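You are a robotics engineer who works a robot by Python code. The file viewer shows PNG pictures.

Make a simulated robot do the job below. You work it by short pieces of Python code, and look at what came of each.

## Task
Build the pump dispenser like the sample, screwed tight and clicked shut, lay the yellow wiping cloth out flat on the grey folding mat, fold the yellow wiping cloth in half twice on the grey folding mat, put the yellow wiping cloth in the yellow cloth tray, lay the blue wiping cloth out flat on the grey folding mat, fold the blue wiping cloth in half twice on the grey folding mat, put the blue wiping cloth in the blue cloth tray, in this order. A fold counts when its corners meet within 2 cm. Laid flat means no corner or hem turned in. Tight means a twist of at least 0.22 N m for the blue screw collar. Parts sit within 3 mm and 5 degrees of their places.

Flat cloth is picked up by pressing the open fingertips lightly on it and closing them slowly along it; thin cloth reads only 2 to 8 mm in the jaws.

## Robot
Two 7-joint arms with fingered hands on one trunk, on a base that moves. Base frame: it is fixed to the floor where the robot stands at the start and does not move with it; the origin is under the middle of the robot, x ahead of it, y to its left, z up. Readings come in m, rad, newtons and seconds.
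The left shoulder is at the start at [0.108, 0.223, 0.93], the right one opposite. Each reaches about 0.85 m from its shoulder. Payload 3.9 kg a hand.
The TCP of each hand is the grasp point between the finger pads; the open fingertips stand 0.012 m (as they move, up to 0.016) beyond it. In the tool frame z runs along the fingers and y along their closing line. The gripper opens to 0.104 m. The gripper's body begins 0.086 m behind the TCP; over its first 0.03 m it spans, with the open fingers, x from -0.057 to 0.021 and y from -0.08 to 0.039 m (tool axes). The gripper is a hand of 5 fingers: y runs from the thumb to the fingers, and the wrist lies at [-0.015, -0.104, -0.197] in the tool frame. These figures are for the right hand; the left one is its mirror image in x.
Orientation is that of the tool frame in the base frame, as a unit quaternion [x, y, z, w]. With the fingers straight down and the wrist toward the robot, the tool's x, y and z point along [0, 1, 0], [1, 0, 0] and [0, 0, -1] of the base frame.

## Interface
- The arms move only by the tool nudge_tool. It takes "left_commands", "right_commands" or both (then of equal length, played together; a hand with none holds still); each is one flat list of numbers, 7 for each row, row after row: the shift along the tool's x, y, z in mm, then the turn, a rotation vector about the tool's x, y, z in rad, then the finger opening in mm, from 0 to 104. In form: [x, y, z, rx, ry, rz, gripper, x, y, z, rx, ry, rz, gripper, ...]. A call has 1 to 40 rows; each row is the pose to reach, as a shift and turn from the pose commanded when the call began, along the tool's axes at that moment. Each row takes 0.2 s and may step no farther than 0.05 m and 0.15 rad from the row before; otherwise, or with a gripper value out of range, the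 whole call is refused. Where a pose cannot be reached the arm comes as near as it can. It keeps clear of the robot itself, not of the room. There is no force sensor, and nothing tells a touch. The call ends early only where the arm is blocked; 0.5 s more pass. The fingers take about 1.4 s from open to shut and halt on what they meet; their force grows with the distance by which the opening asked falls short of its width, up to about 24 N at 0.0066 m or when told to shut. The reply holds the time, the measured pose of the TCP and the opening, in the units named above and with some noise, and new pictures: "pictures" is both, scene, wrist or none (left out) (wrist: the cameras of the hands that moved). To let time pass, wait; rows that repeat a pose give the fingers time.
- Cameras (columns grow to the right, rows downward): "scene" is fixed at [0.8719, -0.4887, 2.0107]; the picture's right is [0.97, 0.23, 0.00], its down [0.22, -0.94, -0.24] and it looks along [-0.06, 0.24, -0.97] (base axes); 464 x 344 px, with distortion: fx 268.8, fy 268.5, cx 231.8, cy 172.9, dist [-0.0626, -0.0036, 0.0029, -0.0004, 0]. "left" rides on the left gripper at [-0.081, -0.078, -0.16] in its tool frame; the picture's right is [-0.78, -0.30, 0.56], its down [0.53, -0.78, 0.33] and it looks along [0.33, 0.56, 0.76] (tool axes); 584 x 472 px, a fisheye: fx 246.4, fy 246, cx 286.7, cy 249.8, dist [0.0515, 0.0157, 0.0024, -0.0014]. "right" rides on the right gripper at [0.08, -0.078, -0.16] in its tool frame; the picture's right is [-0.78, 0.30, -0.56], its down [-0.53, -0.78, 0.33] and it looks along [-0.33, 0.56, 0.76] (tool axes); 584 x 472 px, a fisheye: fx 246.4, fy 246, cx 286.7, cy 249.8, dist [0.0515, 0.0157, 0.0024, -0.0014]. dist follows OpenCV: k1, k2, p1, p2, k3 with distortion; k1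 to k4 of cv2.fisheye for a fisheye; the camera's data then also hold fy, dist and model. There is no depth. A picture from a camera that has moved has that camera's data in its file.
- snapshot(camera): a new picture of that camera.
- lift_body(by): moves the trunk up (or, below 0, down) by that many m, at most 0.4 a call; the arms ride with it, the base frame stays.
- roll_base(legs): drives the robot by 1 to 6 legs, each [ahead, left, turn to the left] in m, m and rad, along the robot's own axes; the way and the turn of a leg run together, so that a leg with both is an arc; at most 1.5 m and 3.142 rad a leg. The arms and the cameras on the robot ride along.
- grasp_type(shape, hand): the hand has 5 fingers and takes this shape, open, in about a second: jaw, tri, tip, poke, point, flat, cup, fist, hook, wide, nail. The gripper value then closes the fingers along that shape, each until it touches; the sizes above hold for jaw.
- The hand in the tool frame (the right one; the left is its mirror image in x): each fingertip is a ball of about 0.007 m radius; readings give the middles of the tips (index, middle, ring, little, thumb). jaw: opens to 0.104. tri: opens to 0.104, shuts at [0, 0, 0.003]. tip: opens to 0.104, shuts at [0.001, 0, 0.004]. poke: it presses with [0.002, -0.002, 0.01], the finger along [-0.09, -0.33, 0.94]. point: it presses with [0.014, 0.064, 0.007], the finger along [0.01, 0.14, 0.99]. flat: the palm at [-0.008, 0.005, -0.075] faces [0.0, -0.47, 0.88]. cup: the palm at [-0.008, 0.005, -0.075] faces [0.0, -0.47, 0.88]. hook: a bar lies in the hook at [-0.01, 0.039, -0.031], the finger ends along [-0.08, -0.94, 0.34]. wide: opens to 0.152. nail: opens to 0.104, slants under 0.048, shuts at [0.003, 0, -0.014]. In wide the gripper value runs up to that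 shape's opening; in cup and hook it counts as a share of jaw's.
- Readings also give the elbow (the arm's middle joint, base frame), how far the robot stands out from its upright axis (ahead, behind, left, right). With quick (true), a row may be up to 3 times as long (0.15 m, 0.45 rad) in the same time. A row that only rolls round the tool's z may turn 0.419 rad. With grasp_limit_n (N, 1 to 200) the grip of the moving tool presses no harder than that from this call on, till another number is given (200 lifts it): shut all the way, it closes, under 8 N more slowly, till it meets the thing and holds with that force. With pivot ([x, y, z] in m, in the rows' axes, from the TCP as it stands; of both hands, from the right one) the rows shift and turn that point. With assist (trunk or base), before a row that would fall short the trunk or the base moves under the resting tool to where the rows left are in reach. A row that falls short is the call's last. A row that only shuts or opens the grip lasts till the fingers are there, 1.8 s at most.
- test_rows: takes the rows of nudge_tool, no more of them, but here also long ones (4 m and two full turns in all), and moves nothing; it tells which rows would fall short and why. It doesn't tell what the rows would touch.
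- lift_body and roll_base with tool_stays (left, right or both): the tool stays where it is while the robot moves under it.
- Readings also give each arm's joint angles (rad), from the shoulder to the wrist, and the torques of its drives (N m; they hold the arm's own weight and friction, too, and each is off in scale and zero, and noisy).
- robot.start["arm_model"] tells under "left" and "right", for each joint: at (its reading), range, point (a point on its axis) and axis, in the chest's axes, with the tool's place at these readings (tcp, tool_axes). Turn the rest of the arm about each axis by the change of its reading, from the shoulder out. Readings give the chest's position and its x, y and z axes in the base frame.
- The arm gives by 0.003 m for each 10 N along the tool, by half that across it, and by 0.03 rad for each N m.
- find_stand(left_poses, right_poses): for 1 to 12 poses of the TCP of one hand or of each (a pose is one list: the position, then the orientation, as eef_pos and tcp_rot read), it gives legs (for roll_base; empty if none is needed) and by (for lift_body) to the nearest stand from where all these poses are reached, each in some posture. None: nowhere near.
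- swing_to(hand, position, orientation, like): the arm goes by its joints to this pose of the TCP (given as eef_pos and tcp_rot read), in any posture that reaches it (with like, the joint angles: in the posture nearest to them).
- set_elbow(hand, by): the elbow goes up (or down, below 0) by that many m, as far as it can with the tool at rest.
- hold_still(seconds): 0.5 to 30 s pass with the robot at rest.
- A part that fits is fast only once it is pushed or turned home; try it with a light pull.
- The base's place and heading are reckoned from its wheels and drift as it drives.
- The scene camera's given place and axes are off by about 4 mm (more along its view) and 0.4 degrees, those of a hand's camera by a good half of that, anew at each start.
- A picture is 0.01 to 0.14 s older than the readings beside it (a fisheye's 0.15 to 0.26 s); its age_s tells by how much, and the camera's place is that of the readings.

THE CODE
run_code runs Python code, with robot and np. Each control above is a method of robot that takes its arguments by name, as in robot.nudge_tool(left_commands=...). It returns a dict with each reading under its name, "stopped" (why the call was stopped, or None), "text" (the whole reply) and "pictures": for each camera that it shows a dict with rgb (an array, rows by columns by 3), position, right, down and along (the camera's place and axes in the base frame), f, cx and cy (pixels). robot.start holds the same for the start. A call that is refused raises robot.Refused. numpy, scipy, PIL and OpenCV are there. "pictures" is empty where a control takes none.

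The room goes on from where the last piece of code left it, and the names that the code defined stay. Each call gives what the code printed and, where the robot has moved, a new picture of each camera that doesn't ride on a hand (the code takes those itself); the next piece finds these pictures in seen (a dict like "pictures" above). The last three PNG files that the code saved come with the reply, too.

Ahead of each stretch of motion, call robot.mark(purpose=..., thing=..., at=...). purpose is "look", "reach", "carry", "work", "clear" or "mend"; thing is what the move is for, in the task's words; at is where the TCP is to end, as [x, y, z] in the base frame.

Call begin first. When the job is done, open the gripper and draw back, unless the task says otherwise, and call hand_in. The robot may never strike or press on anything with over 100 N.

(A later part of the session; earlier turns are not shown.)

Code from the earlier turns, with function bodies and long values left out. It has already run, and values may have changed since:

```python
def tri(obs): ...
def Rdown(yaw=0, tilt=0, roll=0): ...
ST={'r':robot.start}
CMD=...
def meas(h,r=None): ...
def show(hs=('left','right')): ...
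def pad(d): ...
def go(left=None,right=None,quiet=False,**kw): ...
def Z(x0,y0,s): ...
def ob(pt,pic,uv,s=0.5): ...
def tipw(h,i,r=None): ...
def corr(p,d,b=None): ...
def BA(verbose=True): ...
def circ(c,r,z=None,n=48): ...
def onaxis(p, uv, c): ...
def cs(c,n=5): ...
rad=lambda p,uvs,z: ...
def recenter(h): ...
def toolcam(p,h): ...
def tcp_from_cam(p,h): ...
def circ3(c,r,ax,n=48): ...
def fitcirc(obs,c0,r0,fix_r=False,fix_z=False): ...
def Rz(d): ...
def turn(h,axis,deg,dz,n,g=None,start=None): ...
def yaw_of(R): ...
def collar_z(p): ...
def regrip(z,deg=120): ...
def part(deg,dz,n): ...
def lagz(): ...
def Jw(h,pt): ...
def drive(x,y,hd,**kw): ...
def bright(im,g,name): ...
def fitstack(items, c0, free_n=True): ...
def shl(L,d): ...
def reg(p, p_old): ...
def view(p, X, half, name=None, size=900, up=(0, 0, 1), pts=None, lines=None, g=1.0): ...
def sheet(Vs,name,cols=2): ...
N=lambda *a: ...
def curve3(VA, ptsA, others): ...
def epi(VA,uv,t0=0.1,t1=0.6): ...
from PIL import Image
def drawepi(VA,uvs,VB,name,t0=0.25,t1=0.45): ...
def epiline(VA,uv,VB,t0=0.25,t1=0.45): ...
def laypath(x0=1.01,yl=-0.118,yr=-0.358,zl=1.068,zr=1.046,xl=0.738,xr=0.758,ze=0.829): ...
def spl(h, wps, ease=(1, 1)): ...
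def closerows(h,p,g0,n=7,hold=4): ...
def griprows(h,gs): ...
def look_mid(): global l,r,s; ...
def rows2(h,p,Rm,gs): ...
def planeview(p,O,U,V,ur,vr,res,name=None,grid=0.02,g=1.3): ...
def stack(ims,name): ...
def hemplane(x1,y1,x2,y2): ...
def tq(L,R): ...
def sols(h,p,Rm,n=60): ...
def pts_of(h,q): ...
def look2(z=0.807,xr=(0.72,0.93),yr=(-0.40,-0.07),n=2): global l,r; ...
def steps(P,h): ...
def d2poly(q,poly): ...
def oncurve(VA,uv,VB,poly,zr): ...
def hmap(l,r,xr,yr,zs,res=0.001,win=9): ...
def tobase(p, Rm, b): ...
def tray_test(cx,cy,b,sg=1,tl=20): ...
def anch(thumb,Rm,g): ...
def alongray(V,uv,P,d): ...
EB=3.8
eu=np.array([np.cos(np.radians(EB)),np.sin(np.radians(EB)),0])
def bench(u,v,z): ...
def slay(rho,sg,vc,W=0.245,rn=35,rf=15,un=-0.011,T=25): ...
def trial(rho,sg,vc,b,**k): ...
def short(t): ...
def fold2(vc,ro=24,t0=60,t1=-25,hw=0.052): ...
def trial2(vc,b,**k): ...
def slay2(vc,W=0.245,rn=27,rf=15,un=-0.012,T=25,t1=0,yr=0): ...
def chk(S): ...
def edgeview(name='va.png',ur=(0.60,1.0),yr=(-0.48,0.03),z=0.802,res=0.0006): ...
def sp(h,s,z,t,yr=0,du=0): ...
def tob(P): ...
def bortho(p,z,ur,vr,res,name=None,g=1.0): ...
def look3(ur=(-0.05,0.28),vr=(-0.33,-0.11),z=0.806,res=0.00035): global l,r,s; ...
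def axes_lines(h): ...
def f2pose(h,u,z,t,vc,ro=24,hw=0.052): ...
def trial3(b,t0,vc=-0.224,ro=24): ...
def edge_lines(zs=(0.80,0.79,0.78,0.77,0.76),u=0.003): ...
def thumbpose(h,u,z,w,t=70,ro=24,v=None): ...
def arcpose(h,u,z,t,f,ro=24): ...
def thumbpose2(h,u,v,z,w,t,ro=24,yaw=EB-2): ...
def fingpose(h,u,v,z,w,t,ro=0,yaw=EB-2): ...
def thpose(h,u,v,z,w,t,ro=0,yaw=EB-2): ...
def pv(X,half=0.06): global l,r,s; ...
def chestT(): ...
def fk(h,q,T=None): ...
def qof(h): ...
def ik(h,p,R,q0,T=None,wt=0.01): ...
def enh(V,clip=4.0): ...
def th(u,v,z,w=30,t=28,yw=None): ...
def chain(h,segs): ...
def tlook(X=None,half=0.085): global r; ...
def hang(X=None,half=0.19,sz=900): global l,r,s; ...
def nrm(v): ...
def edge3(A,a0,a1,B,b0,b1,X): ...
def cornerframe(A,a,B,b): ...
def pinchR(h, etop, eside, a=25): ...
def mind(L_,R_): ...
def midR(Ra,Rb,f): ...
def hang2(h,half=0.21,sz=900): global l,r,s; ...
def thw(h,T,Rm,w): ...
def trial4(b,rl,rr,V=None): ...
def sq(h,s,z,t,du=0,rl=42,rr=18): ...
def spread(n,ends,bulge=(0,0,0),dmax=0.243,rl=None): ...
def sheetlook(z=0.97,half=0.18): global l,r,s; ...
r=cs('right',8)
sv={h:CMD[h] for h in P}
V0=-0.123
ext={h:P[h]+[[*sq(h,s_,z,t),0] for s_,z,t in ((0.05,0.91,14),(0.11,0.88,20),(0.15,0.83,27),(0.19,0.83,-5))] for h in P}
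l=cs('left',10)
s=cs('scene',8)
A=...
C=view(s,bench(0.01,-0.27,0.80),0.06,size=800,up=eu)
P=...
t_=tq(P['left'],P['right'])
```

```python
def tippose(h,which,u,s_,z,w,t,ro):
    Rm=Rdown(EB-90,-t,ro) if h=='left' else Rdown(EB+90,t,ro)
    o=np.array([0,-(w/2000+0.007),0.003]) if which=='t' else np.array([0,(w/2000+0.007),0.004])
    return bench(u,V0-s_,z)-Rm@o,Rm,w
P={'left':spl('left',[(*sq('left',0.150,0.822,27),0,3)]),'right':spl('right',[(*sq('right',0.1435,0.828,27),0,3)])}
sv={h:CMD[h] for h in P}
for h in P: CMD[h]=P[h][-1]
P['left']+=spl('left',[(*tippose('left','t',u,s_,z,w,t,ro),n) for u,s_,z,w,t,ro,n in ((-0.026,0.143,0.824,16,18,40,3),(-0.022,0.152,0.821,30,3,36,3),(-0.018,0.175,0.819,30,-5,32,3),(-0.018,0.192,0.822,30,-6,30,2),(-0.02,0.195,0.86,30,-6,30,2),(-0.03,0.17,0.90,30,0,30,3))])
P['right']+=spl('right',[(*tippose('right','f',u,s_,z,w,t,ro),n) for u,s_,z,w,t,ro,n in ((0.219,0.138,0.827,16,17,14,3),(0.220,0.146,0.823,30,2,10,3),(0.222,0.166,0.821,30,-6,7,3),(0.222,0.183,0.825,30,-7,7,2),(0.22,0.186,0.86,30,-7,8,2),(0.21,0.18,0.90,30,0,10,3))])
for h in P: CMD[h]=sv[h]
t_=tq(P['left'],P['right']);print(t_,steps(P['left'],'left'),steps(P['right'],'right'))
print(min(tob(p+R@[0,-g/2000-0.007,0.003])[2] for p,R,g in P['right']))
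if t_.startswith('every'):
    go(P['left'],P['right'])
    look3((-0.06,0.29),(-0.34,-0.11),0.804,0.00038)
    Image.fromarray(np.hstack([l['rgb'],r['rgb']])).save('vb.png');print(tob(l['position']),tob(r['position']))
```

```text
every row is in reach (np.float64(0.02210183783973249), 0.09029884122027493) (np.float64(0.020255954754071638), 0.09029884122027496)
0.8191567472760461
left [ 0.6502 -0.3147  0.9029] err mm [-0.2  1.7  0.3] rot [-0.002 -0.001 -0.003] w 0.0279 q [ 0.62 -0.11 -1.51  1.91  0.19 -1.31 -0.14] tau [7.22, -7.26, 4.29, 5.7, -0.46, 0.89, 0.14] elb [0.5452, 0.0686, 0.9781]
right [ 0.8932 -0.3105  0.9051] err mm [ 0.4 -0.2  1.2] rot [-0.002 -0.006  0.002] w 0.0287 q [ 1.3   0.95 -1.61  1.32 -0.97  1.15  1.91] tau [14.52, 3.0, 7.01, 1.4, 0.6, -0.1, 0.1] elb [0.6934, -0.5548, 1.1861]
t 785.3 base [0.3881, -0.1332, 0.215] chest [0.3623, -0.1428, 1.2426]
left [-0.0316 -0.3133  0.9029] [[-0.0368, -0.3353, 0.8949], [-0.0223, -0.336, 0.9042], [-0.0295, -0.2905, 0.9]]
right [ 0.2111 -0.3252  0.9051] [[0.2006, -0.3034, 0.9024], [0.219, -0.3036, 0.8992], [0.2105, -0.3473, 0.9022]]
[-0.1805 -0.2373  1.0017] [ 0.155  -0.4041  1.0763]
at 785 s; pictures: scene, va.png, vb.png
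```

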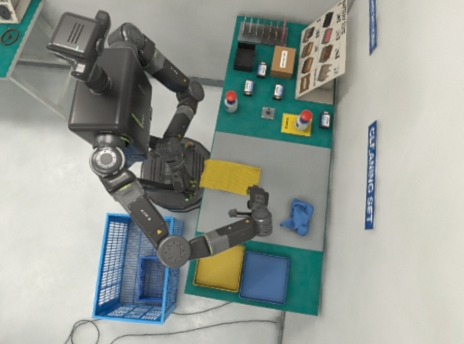

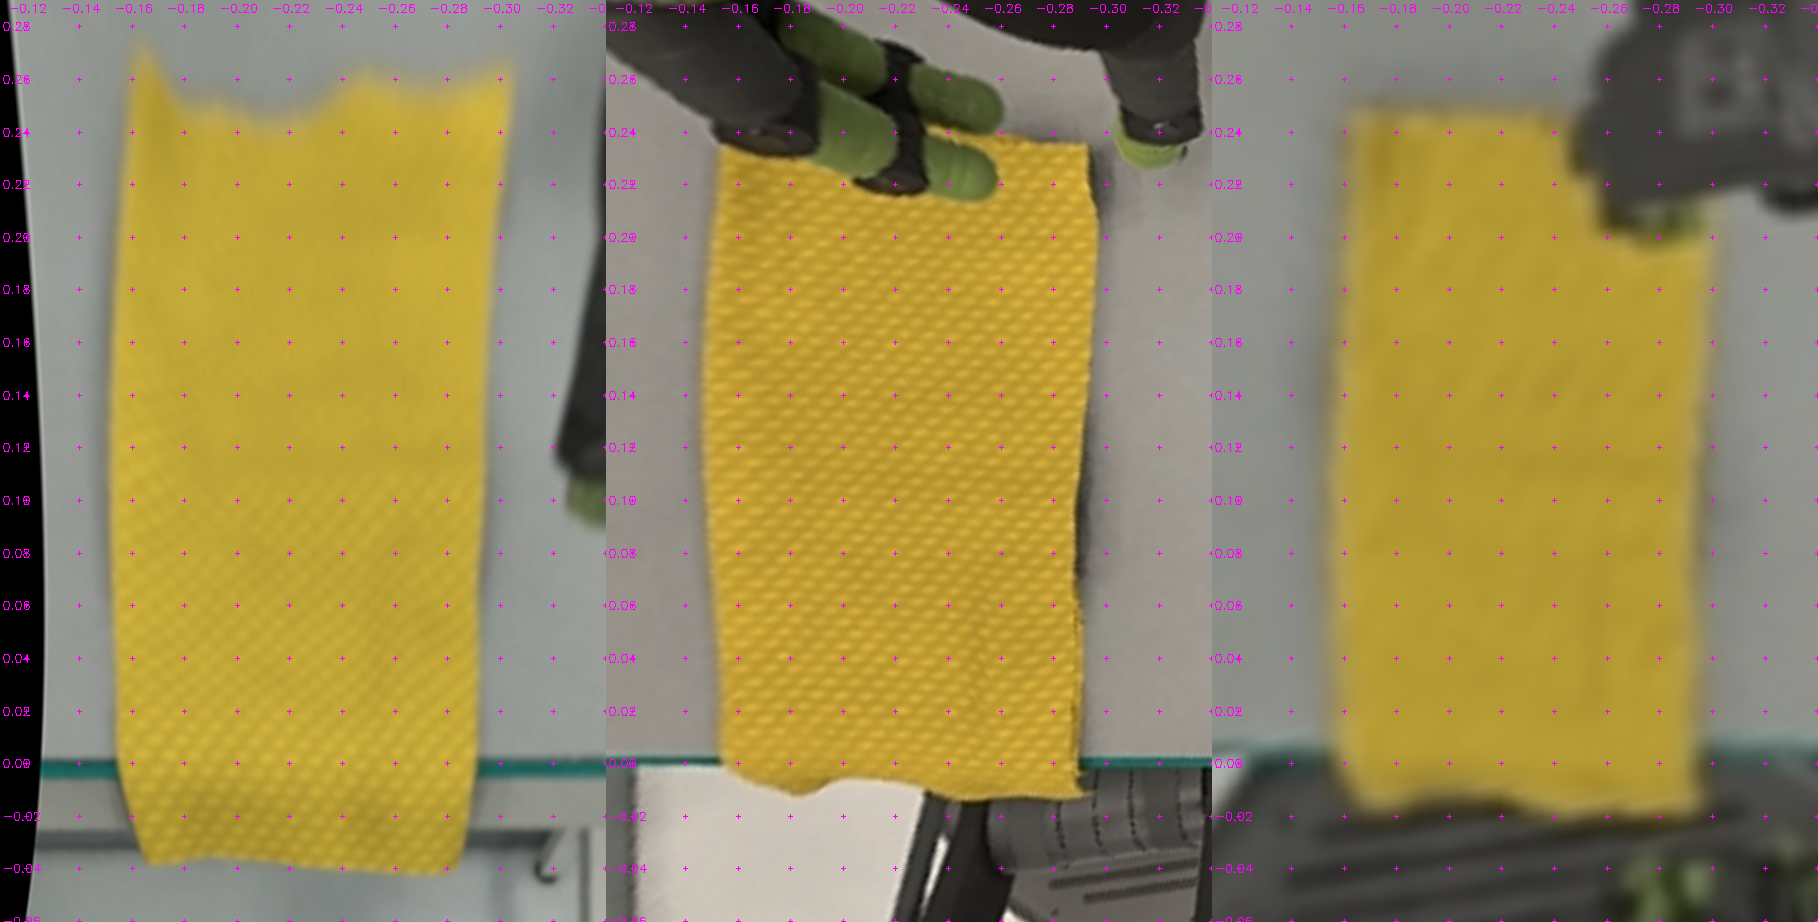

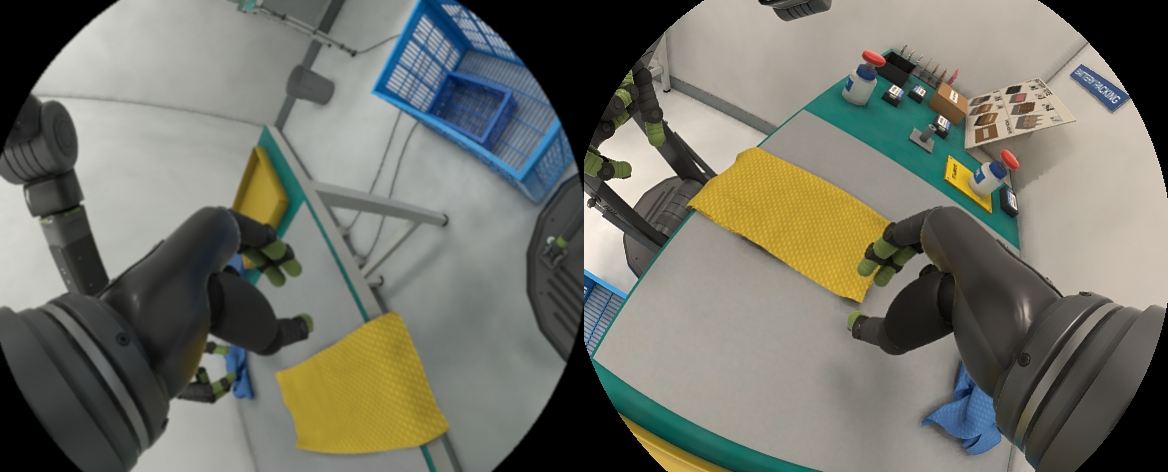

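```python
l=cs('left',8);r=cs('right',8)
X=bench(0.225,-0.29,0.808);A=view(r,X,0.035,size=620,g=1.2);B=view(l,X,0.045,size=620,g=1.1);C=view(r,bench(0.0,-0.285,0.8),0.04,size=620,g=1.2);sheet([A,B,C],'va.png',3)
```

```text
at 785 s; pictures: va.png
```

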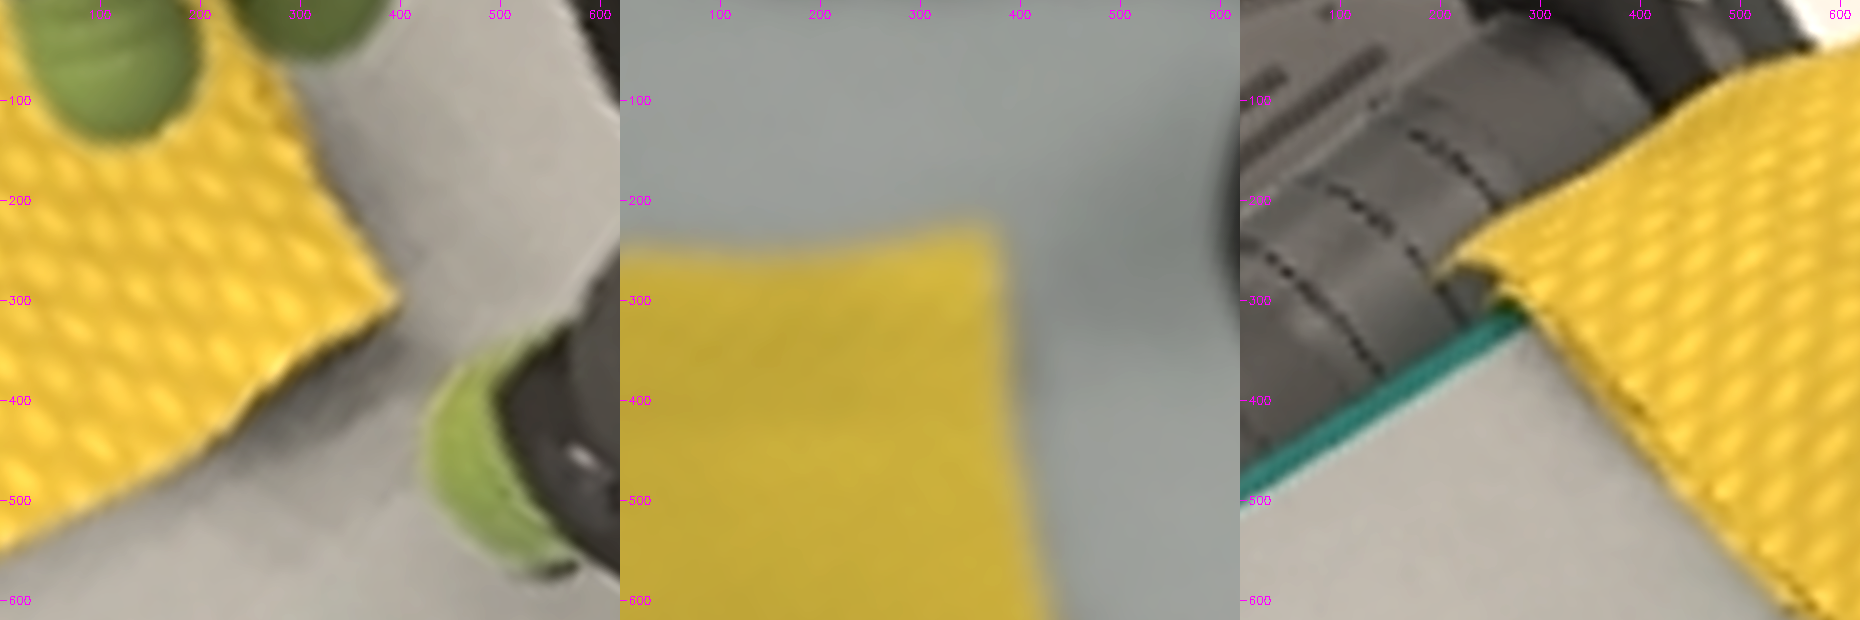

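```python
R_=chain('right',[[(*tippose('right','f',0.218,0.085,0.86,30,-8,3),4),(*tippose('right','f',0.218,0.068,0.825,30,-10,0),2),(*tippose('right','f',0.218,0.068,0.8112,30,-10,0),2)],[(*tippose('right','f',0.218,0.068,0.8112,30,-10,0),1),(*tippose('right','f',0.218,0.0595,0.8112,30,-10,0),3),(None,None,30,1)],[(*tippose('right','f',0.218,0.0595,0.835,30,-10,0),2),(*tippose('right','f',0.17,0.10,0.89,30,-3,5),3)]])
t_=tq(None,R_);print(t_)
if t_.startswith('every'):
    go(None,R_);look3((-0.06,0.29),(-0.34,-0.11),0.804,0.00038)
bx,by,bh=ST['r']['robot x, y, heading']
for b in ((bx,by,np.degrees(bh)),(0.37,-0.136,0)):
    print(b,trial3(b,68)[:200])
```

```text
every row is in reach
right [ 0.846  -0.2323  0.8947] err mm [-1.2  0.6 -0.4] rot [-0.    -0.007  0.004] w 0.0287 q [ 1.35  0.92 -1.71  1.64 -1.21  0.89  2.24] tau [13.66, 2.19, 7.78, 1.05, 0.56, -0.26, 0.01] elb [0.7054, -0.5479, 1.1947]
t 789.4 base [0.3881, -0.1333, 0.215] chest [0.3619, -0.1425, 1.2424]
left [-0.032  -0.3132  0.9031] [[-0.0371, -0.3352, 0.8952], [-0.0226, -0.3359, 0.9045], [-0.0299, -0.2904, 0.9002]]
right [ 0.1692 -0.244   0.8947] [[0.1589, -0.2225, 0.8899], [0.1775, -0.2227, 0.8885], [0.1689, -0.267, 0.8921]]
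(0.3881, -0.1333, np.float64(12.3185925953127)) every row is in reach
(0.37, -0.136, 0) every row is in reach
at 789 s; pictures: scene, va.png
```

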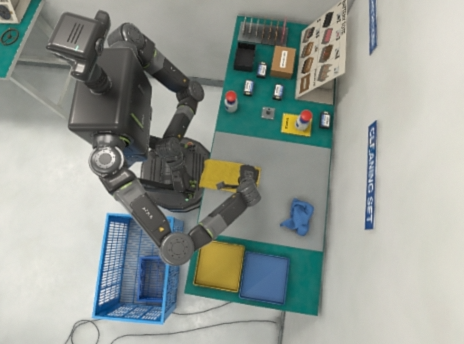

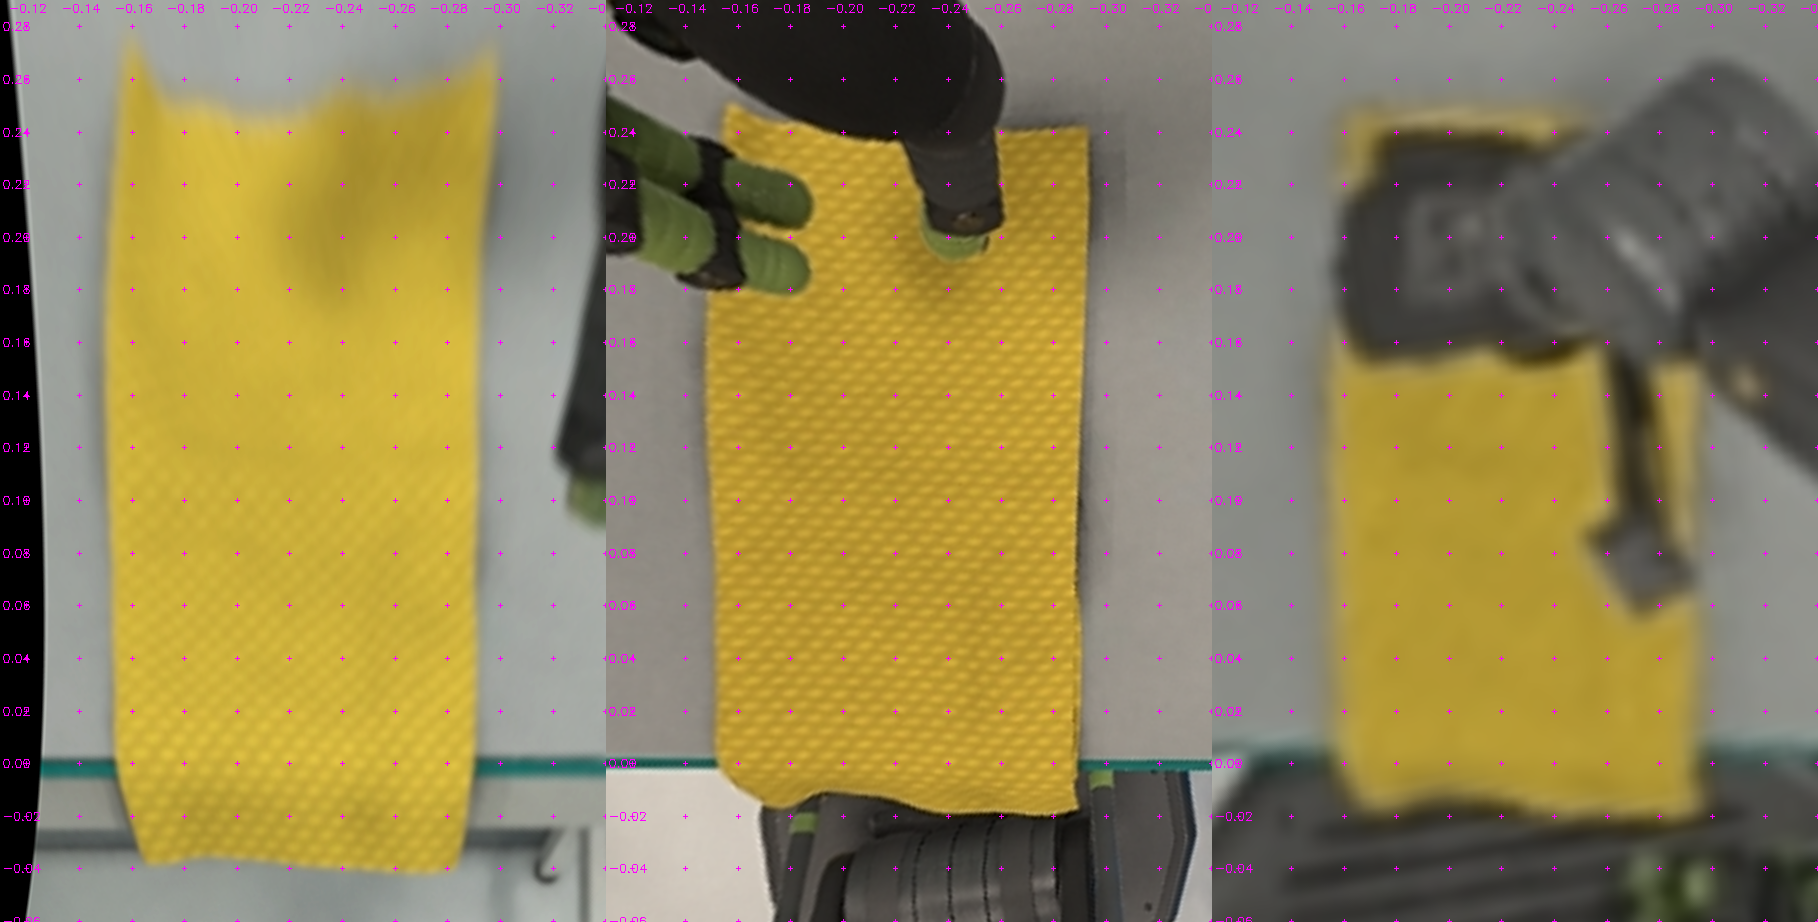

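```python
robot.mark(purpose='reach',thing='near end of the once-folded yellow wiping cloth',at=bench(-0.012,-0.224,0.808).round(3).tolist())
VC=-0.222
Rl=f2pose('left',0,0,60,VC)[1];Rr=f2pose('right',0,0,60,VC)[1]
P={'left':spl('left',[(bench(-0.035,-0.17,0.90),midR(CMD['left'][1],Rl,0.6),42,8),(*f2pose('left',-0.045,0.85,60,VC,24,0.054),50,6),(*f2pose('left',-0.042,0.80,68,VC),50,3)]),
   'right':spl('right',[(bench(0.07,-0.30,0.91),midR(CMD['right'][1],Rr,0.55),42,8),(*f2pose('right',-0.045,0.85,60,VC,24,0.054),50,6),(*f2pose('right',-0.042,0.80,68,VC),50,3)])}
t_=tq(P['left'],P['right']);print(t_,steps(P['left'],'left'),steps(P['right'],'right'),mind(P['left'],P['right']))
print([np.round(tob(a[0]+a[1]@[0,-a[2]/2000-0.007,0.003]),3).tolist() for a in P['right'][8:]])
```

```text
every row is in reach (np.float64(0.025007556078635758), 0.11801515369017664) (np.float64(0.02820149306235459), 0.12941731522415703) [0.173 0.172 0.172 0.17  0.168 0.17  0.172 0.167 0.156 0.141 0.127 0.116 0.11  0.092 0.091 0.089 0.088]
[[0.037, -0.312, 0.887], [0.012, -0.305, 0.878], [-0.014, -0.297, 0.865], [-0.037, -0.288, 0.851], [-0.053, -0.281, 0.836], [-0.059, -0.275, 0.821], [-0.057, -0.274, 0.803], [-0.054, -0.273, 0.782], [-0.051, -0.273, 0.769]]
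at 789 s; pictures: scene
```

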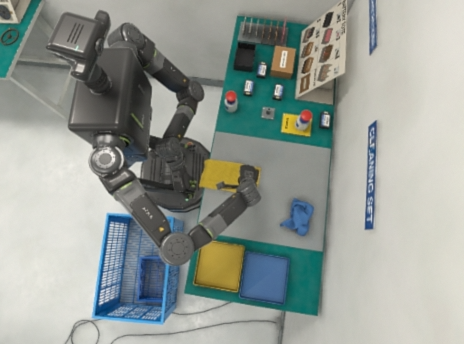

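```python
go(P['left'],P['right'])
l=cs('left',5);r=cs('right',5)
A=view(l,bench(-0.005,VC,0.79),0.09,size=900,g=1.2);B=view(r,bench(-0.005,VC,0.79),0.09,size=900,g=1.2)
sheet([A,B],'va.png');print(tob(l['position']),tob(r['position']))
for h in ('left','right'): print(h,tob(meas(h)[0]),[np.round(tob(tipw(h,i)),4).tolist() for i in (0,1,4)])
```

```text
left [ 0.6305 -0.1733  0.801 ] err mm [ 0.1 -0.9  1. ] rot [ 0.002  0.001 -0.002] w 0.0488 q [ 0.08  0.28 -1.57  1.38 -2.01 -1.26  2.37] tau [2.14, -1.82, 0.76, 6.01, -0.82, -0.54, 0.1] elb [0.3589, 0.1635, 0.9242]
right [ 0.6378 -0.2777  0.7993] err mm [ 0.5 -1.5 -0.7] rot [ 0.003 -0.003 -0.007] w 0.0493 q [-0.75  0.2  -0.12  1.55  0.05  1.08  0.18] tau [-4.72, 2.81, 1.29, 5.03, 0.07, 1.13, 0.09] elb [0.2597, -0.4559, 0.9994]
t 796.0 base [0.3881, -0.1332, 0.215] chest [0.3585, -0.1419, 1.243]
[-0.2356 -0.1766  0.796 ] [-0.2382 -0.2635  0.793 ]
left [-0.0419 -0.1709  0.801 ] [[-0.0303, -0.1809, 0.8313], [-0.0234, -0.1636, 0.8283], [-0.0519, -0.1728, 0.7691]]
right [-0.0416 -0.2756  0.7993] [[-0.0294, -0.2661, 0.8283], [-0.0231, -0.282, 0.8262], [-0.0517, -0.2743, 0.768]]
at 796 s; pictures: scene, va.png
```

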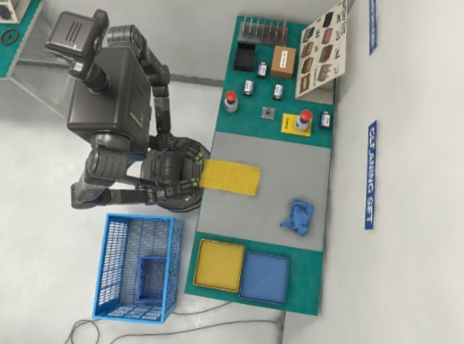

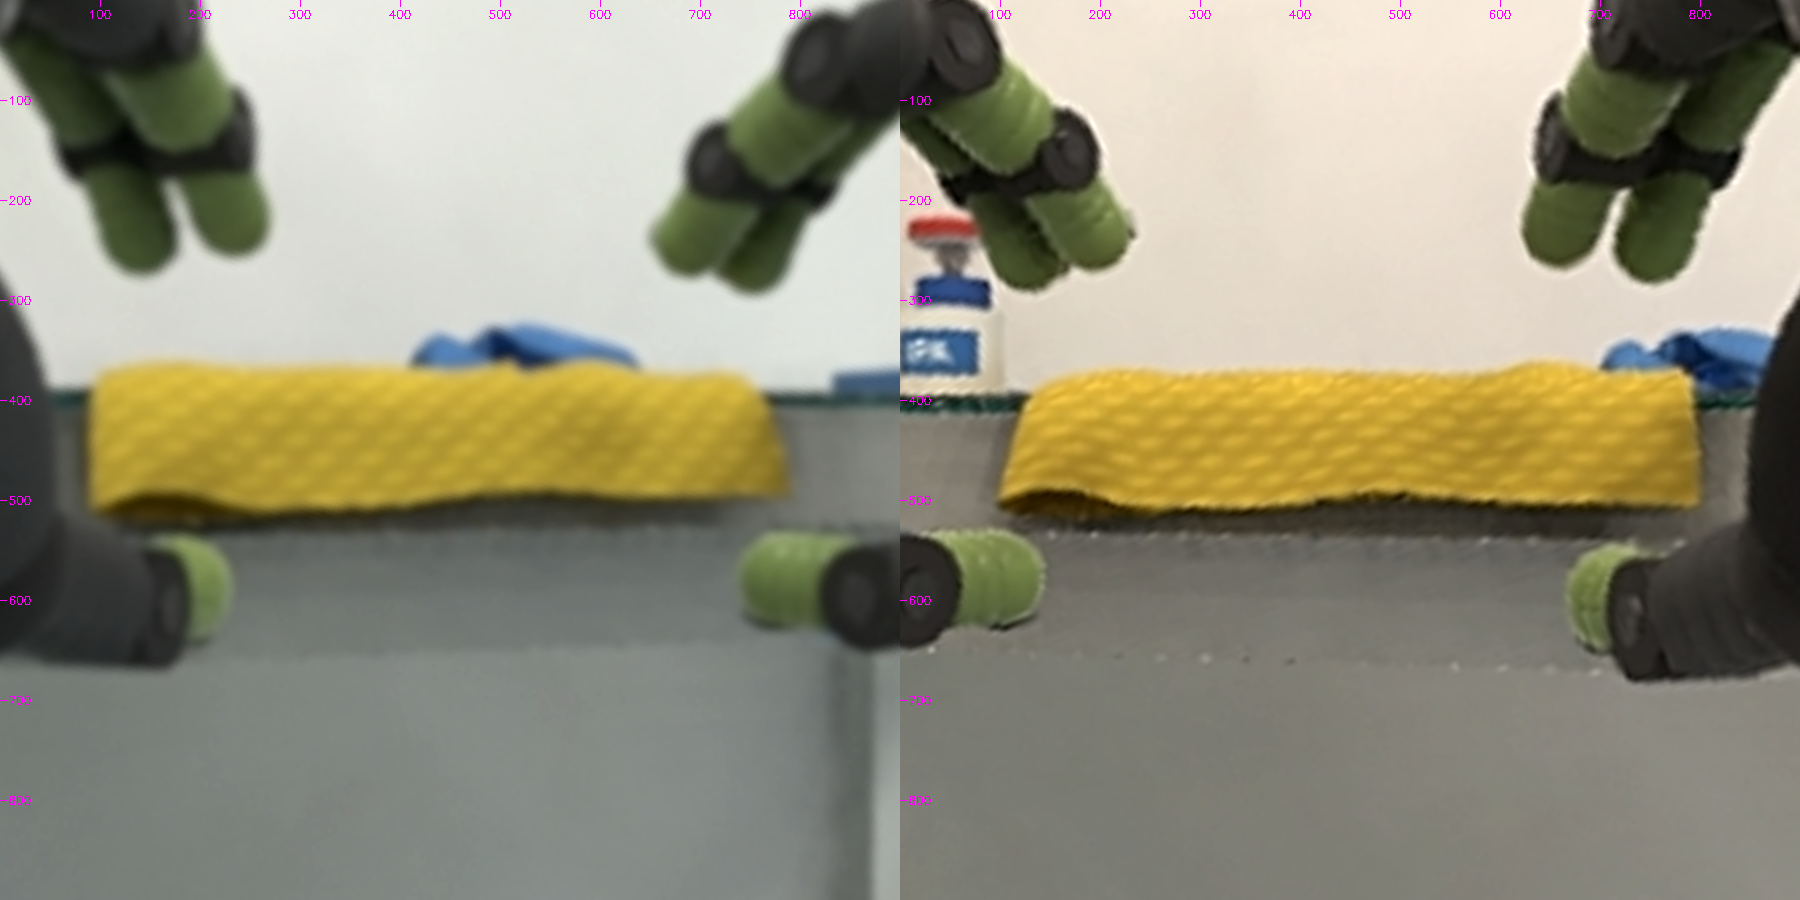

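```python
for nm,a,b in (('right tip',(790,497),(800,507)),('left tip',(92,512),(97,503))):
    X=tri([(A,a),(B,b)]);print(nm,tob(X[0]).round(4))
OFF={'left':np.array([0,0.001,-0.0005]),'right':np.array([0,0.0015,0.001])}
VH={'left':-0.174,'right':-0.256}
P={}
for h in VH:
    P[h]=spl(h,[(*thumbpose(h,u,z,w,68),n) for u,z,w,n in ((-0.028,0.761,50,2),(-0.0095,0.762,50,3),(-0.010,0.769,45,2),(-0.015,0.776,39,2),(-0.019,0.785,32,2),(-0.017,0.793,27,2),(-0.0125,0.797,24,2))])
ext={h:P[h]+[list(arcpose(h,*a)) for a in ((-0.006,0.832,58,0.05),(0.035,0.882,33,0.25),(0.07,0.90,18,0.4),(0.11,0.915,3,0.55),(0.165,0.90,-14,0.8),(0.222,0.831,-28,1))] for h in P}
t_=tq(ext['left'],ext['right']);print(t_)
if t_.startswith('every'):
    go(P['left'],P['right'])
    l=cs('left',5);r=cs('right',5)
    Vs=[view(p,bench(-0.015,v,0.80),0.04,size=600,g=1.35) for p in (l,r) for v in (-0.175,-0.225,-0.272)];sheet(Vs,'va.png',3)
    for h in ('left','right'): print(h,tob(meas(h)[0]),[np.round(tob(tipw(h,i)),4).tolist() for i in (0,1,4)])
```

```text
right tip [-0.0198 -0.2879  0.7804]
left tip [-0.022  -0.1548  0.7798]
every row is in reach
left [ 0.6646 -0.1724  0.8128] err mm [-0.   0.7 -2.3] rot [0.001 0.    0.001] w 0.0243 q [ 0.13  0.27 -1.54  1.42 -1.96 -1.19  2.35] tau [2.96, -2.52, 1.17, 5.8, -0.88, -0.61, 0.13] elb [0.3765, 0.1639, 0.9285]
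right [ 0.6705 -0.2537  0.8161] err mm [ 0.4  0.8 -0.5] rot [ 0.002 -0.002 -0.003] w 0.0252 q [-0.7   0.22 -0.18  1.64  0.12  0.95  0.11] tau [-2.67, 2.83, 1.43, 5.65, 0.08, 1.27, 0.11] elb [0.2716, -0.4605, 0.987]
t 799.4 base [0.3881, -0.1332, 0.215] chest [0.3572, -0.1425, 1.2421]
left [-0.0078 -0.1723  0.8128] [[-0.0006, -0.1818, 0.8303], [0.0058, -0.1653, 0.828], [-0.013, -0.1733, 0.7934]]
right [-0.0073 -0.2538  0.8161] [[0.0, -0.2439, 0.8343], [0.0066, -0.2598, 0.8323], [-0.0125, -0.2525, 0.7982]]
at 799 s; pictures: scene, va.png
```

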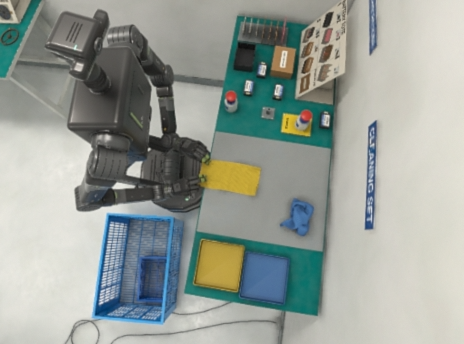

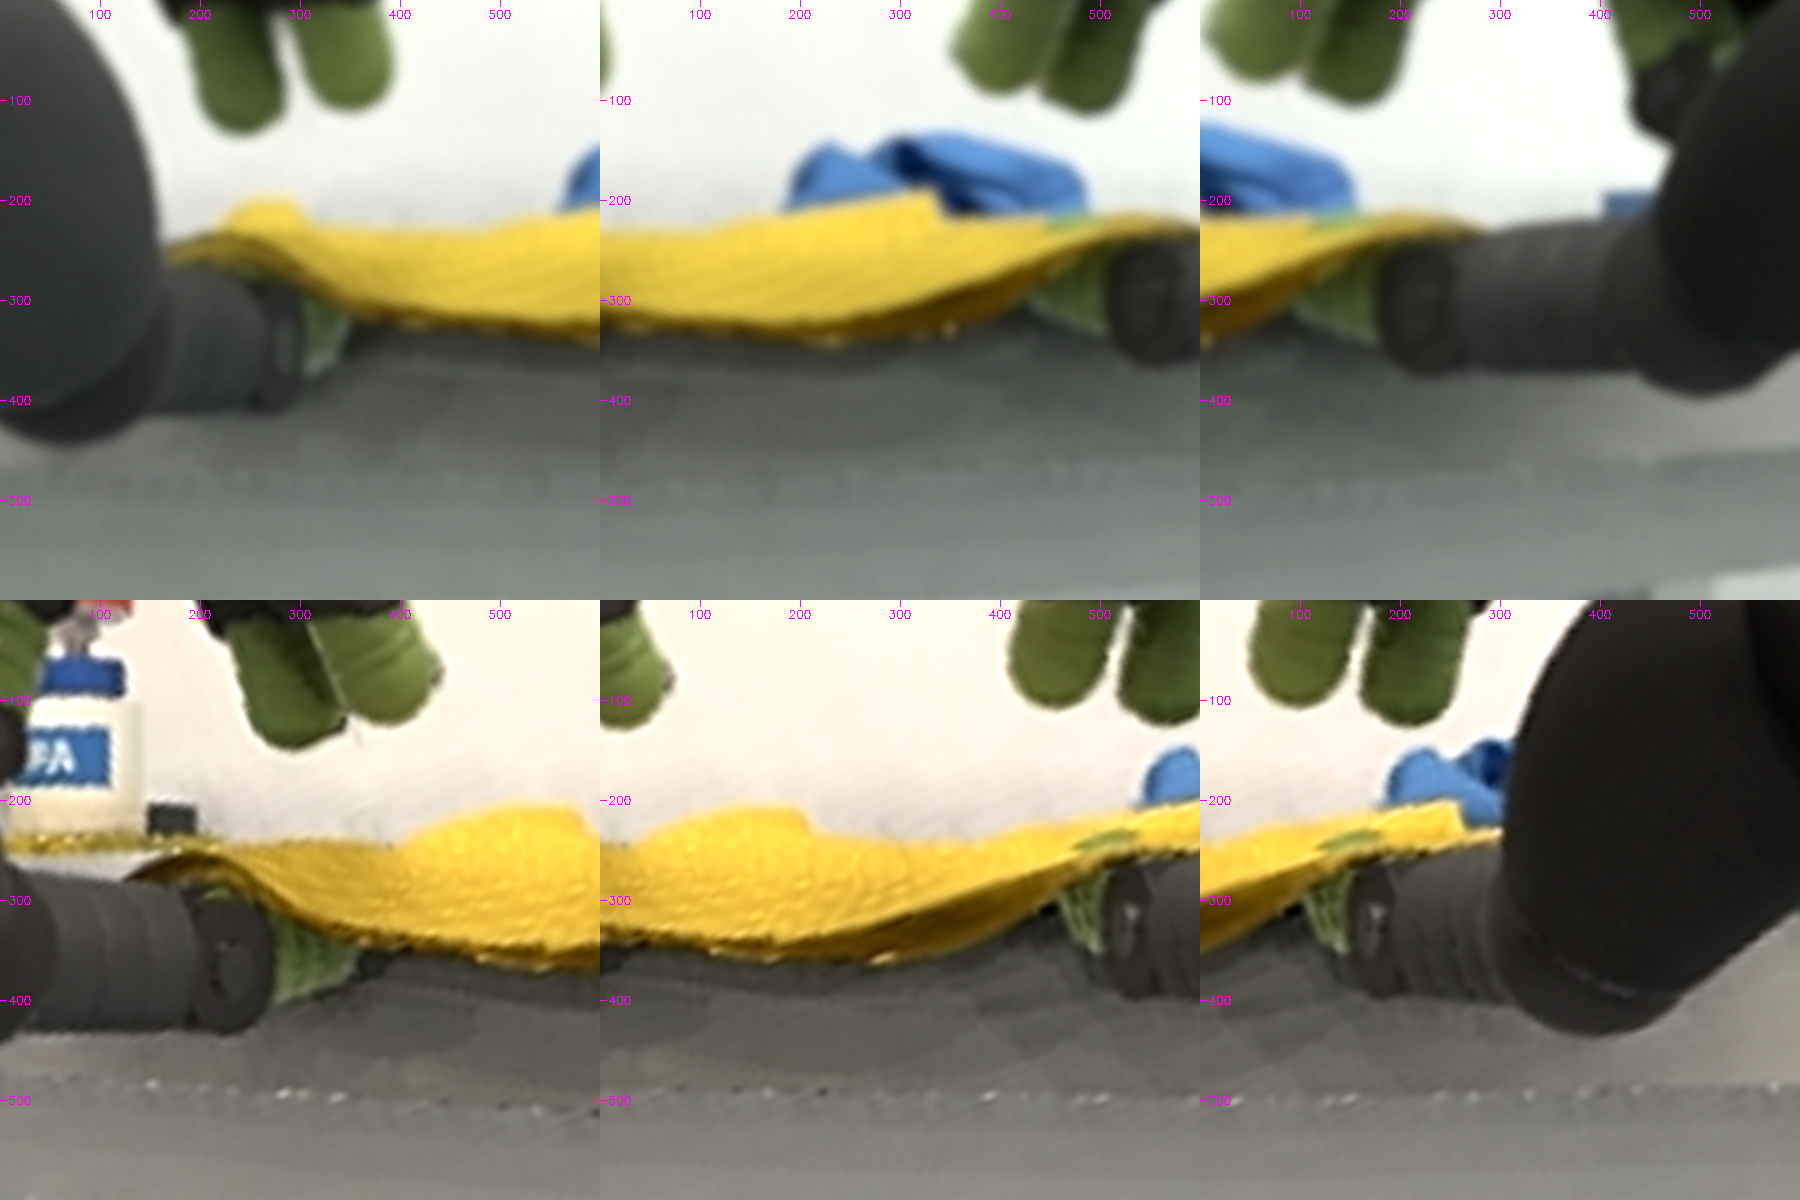

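```python
import inspect, time
look3()
X=bench(-0.01,-0.22,0.79)
V1=view(r,bench(-0.012,-0.27,0.79),0.06,size=700)
V2=view(l,bench(-0.012,-0.17,0.79),0.06,size=700)
Image.fromarray(np.hstack([V2['rgb'],V1['rgb']])).save('vb.png')
Image.fromarray(np.hstack([l['rgb'],r['rgb']])).save('vc.png')
show()
```

```text
left [-0.0078 -0.1723  0.8128] [[-0.0006, -0.1818, 0.8303], [0.0058, -0.1653, 0.828], [-0.013, -0.1733, 0.7934]]
right [-0.0073 -0.2538  0.8161] [[0.0, -0.2439, 0.8343], [0.0066, -0.2598, 0.8323], [-0.0125, -0.2525, 0.7982]]
left [ 0.6646 -0.1724  0.8128] err mm [-0.   0.7 -2.3] rot [0.001 0.    0.001] w 0.0243 q [ 0.13  0.27 -1.54  1.42 -1.96 -1.19  2.35] tau [2.96, -2.52, 1.17, 5.8, -0.88, -0.61, 0.13] elb [0.3765, 0.1639, 0.9285]
right [ 0.6705 -0.2537  0.8161] err mm [ 0.4  0.8 -0.5] rot [ 0.002 -0.002 -0.003] w 0.0252 q [-0.7   0.22 -0.18  1.64  0.12  0.95  0.11] tau [-2.67, 2.83, 1.43, 5.65, 0.08, 1.27, 0.11] elb [0.2716, -0.4605, 0.987]
t 799.4 base [0.3881, -0.1332, 0.215] chest [0.3572, -0.1425, 1.2421]
at 799 s; pictures: va.png, vb.png, vc.png
```

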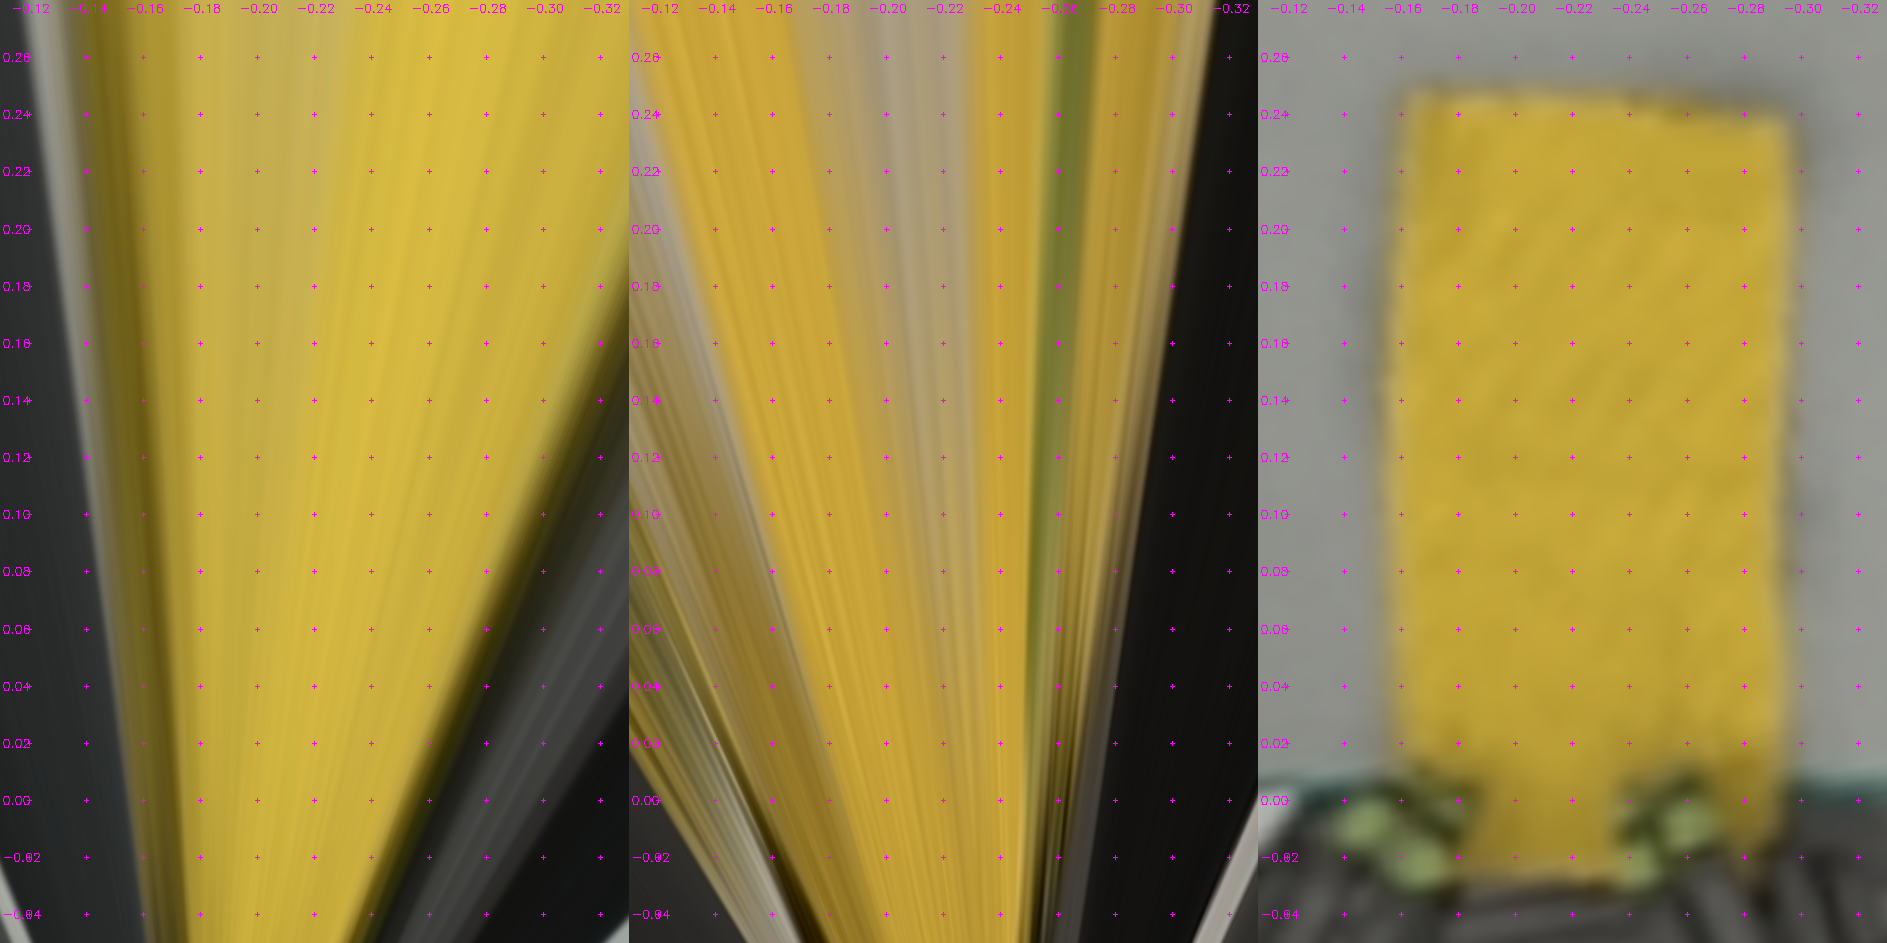

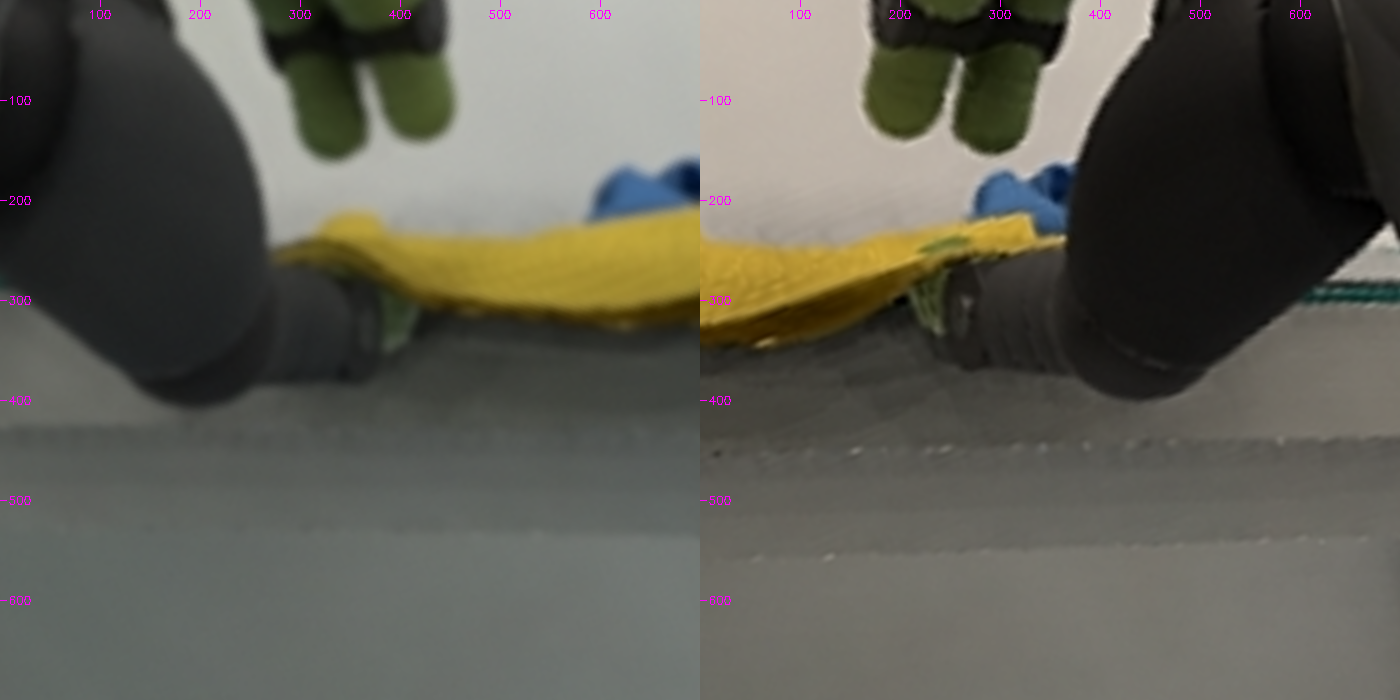

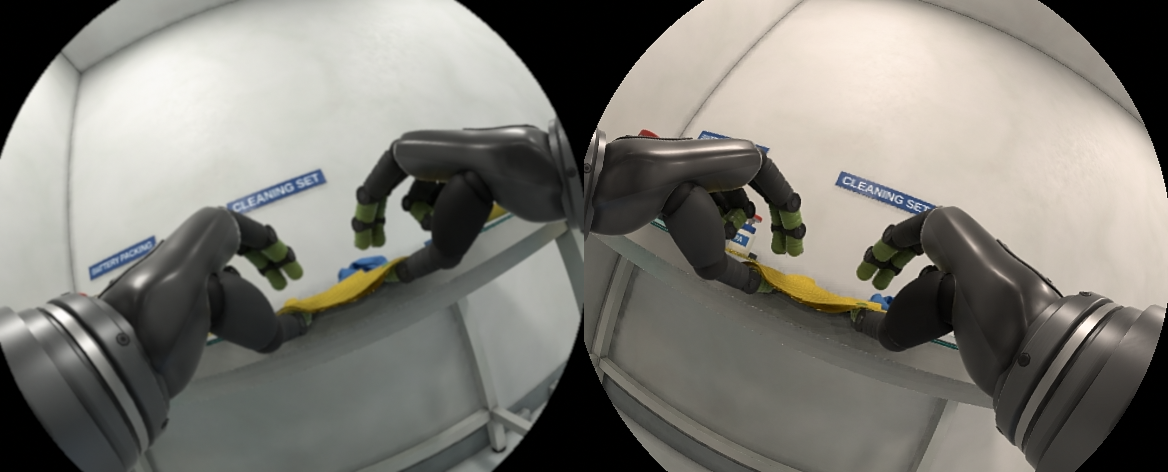

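```python
robot.mark(purpose='reach',thing='yellow wiping cloth',at=bench(-0.007,-0.274,0.816).tolist())
print(tob(CMD['right'][0]),CMD['right'][2],tob(CMD['left'][0]),CMD['left'][2])
R_=spl('right',[(*thumbpose('right',-0.0135,0.7955,24,68,v=-0.266),2),(*thumbpose('right',-0.0135,0.797,24,68,v=-0.2755),2)])
print(tq(None,R_))
go(None,R_)
look3()
V1=view(r,bench(-0.012,-0.28,0.79),0.06,size=700)
V2=view(l,bench(-0.012,-0.28,0.79),0.06,size=700)
Image.fromarray(np.hstack([V2['rgb'],V1['rgb']])).save('vb.png')
```

```text
[-0.0078 -0.2545  0.8166] 24.0 [-0.0079 -0.173   0.8151] 24.0
every row is in reach
right [ 0.6711 -0.2733  0.8149] err mm [ 0.7  0.7 -1.7] rot [ 0.003 -0.001 -0.002] w 0.022 q [-0.71  0.26 -0.16  1.63  0.14  0.97  0.14] tau [-3.66, 3.03, 1.85, 5.83, 0.09, 1.14, 0.06] elb [0.278, -0.4685, 0.987]
t 800.7 base [0.3881, -0.1332, 0.215] chest [0.3573, -0.1426, 1.2421]
left [-0.008  -0.1726  0.8128] [[-0.0008, -0.1821, 0.8303], [0.0057, -0.1656, 0.828], [-0.0123, -0.1739, 0.7939]]
right [-0.008  -0.2734  0.8149] [[-0.0006, -0.2635, 0.8331], [0.0056, -0.2798, 0.8299], [-0.0131, -0.2727, 0.7952]]
at 801 s; pictures: scene, va.png, vb.png
```

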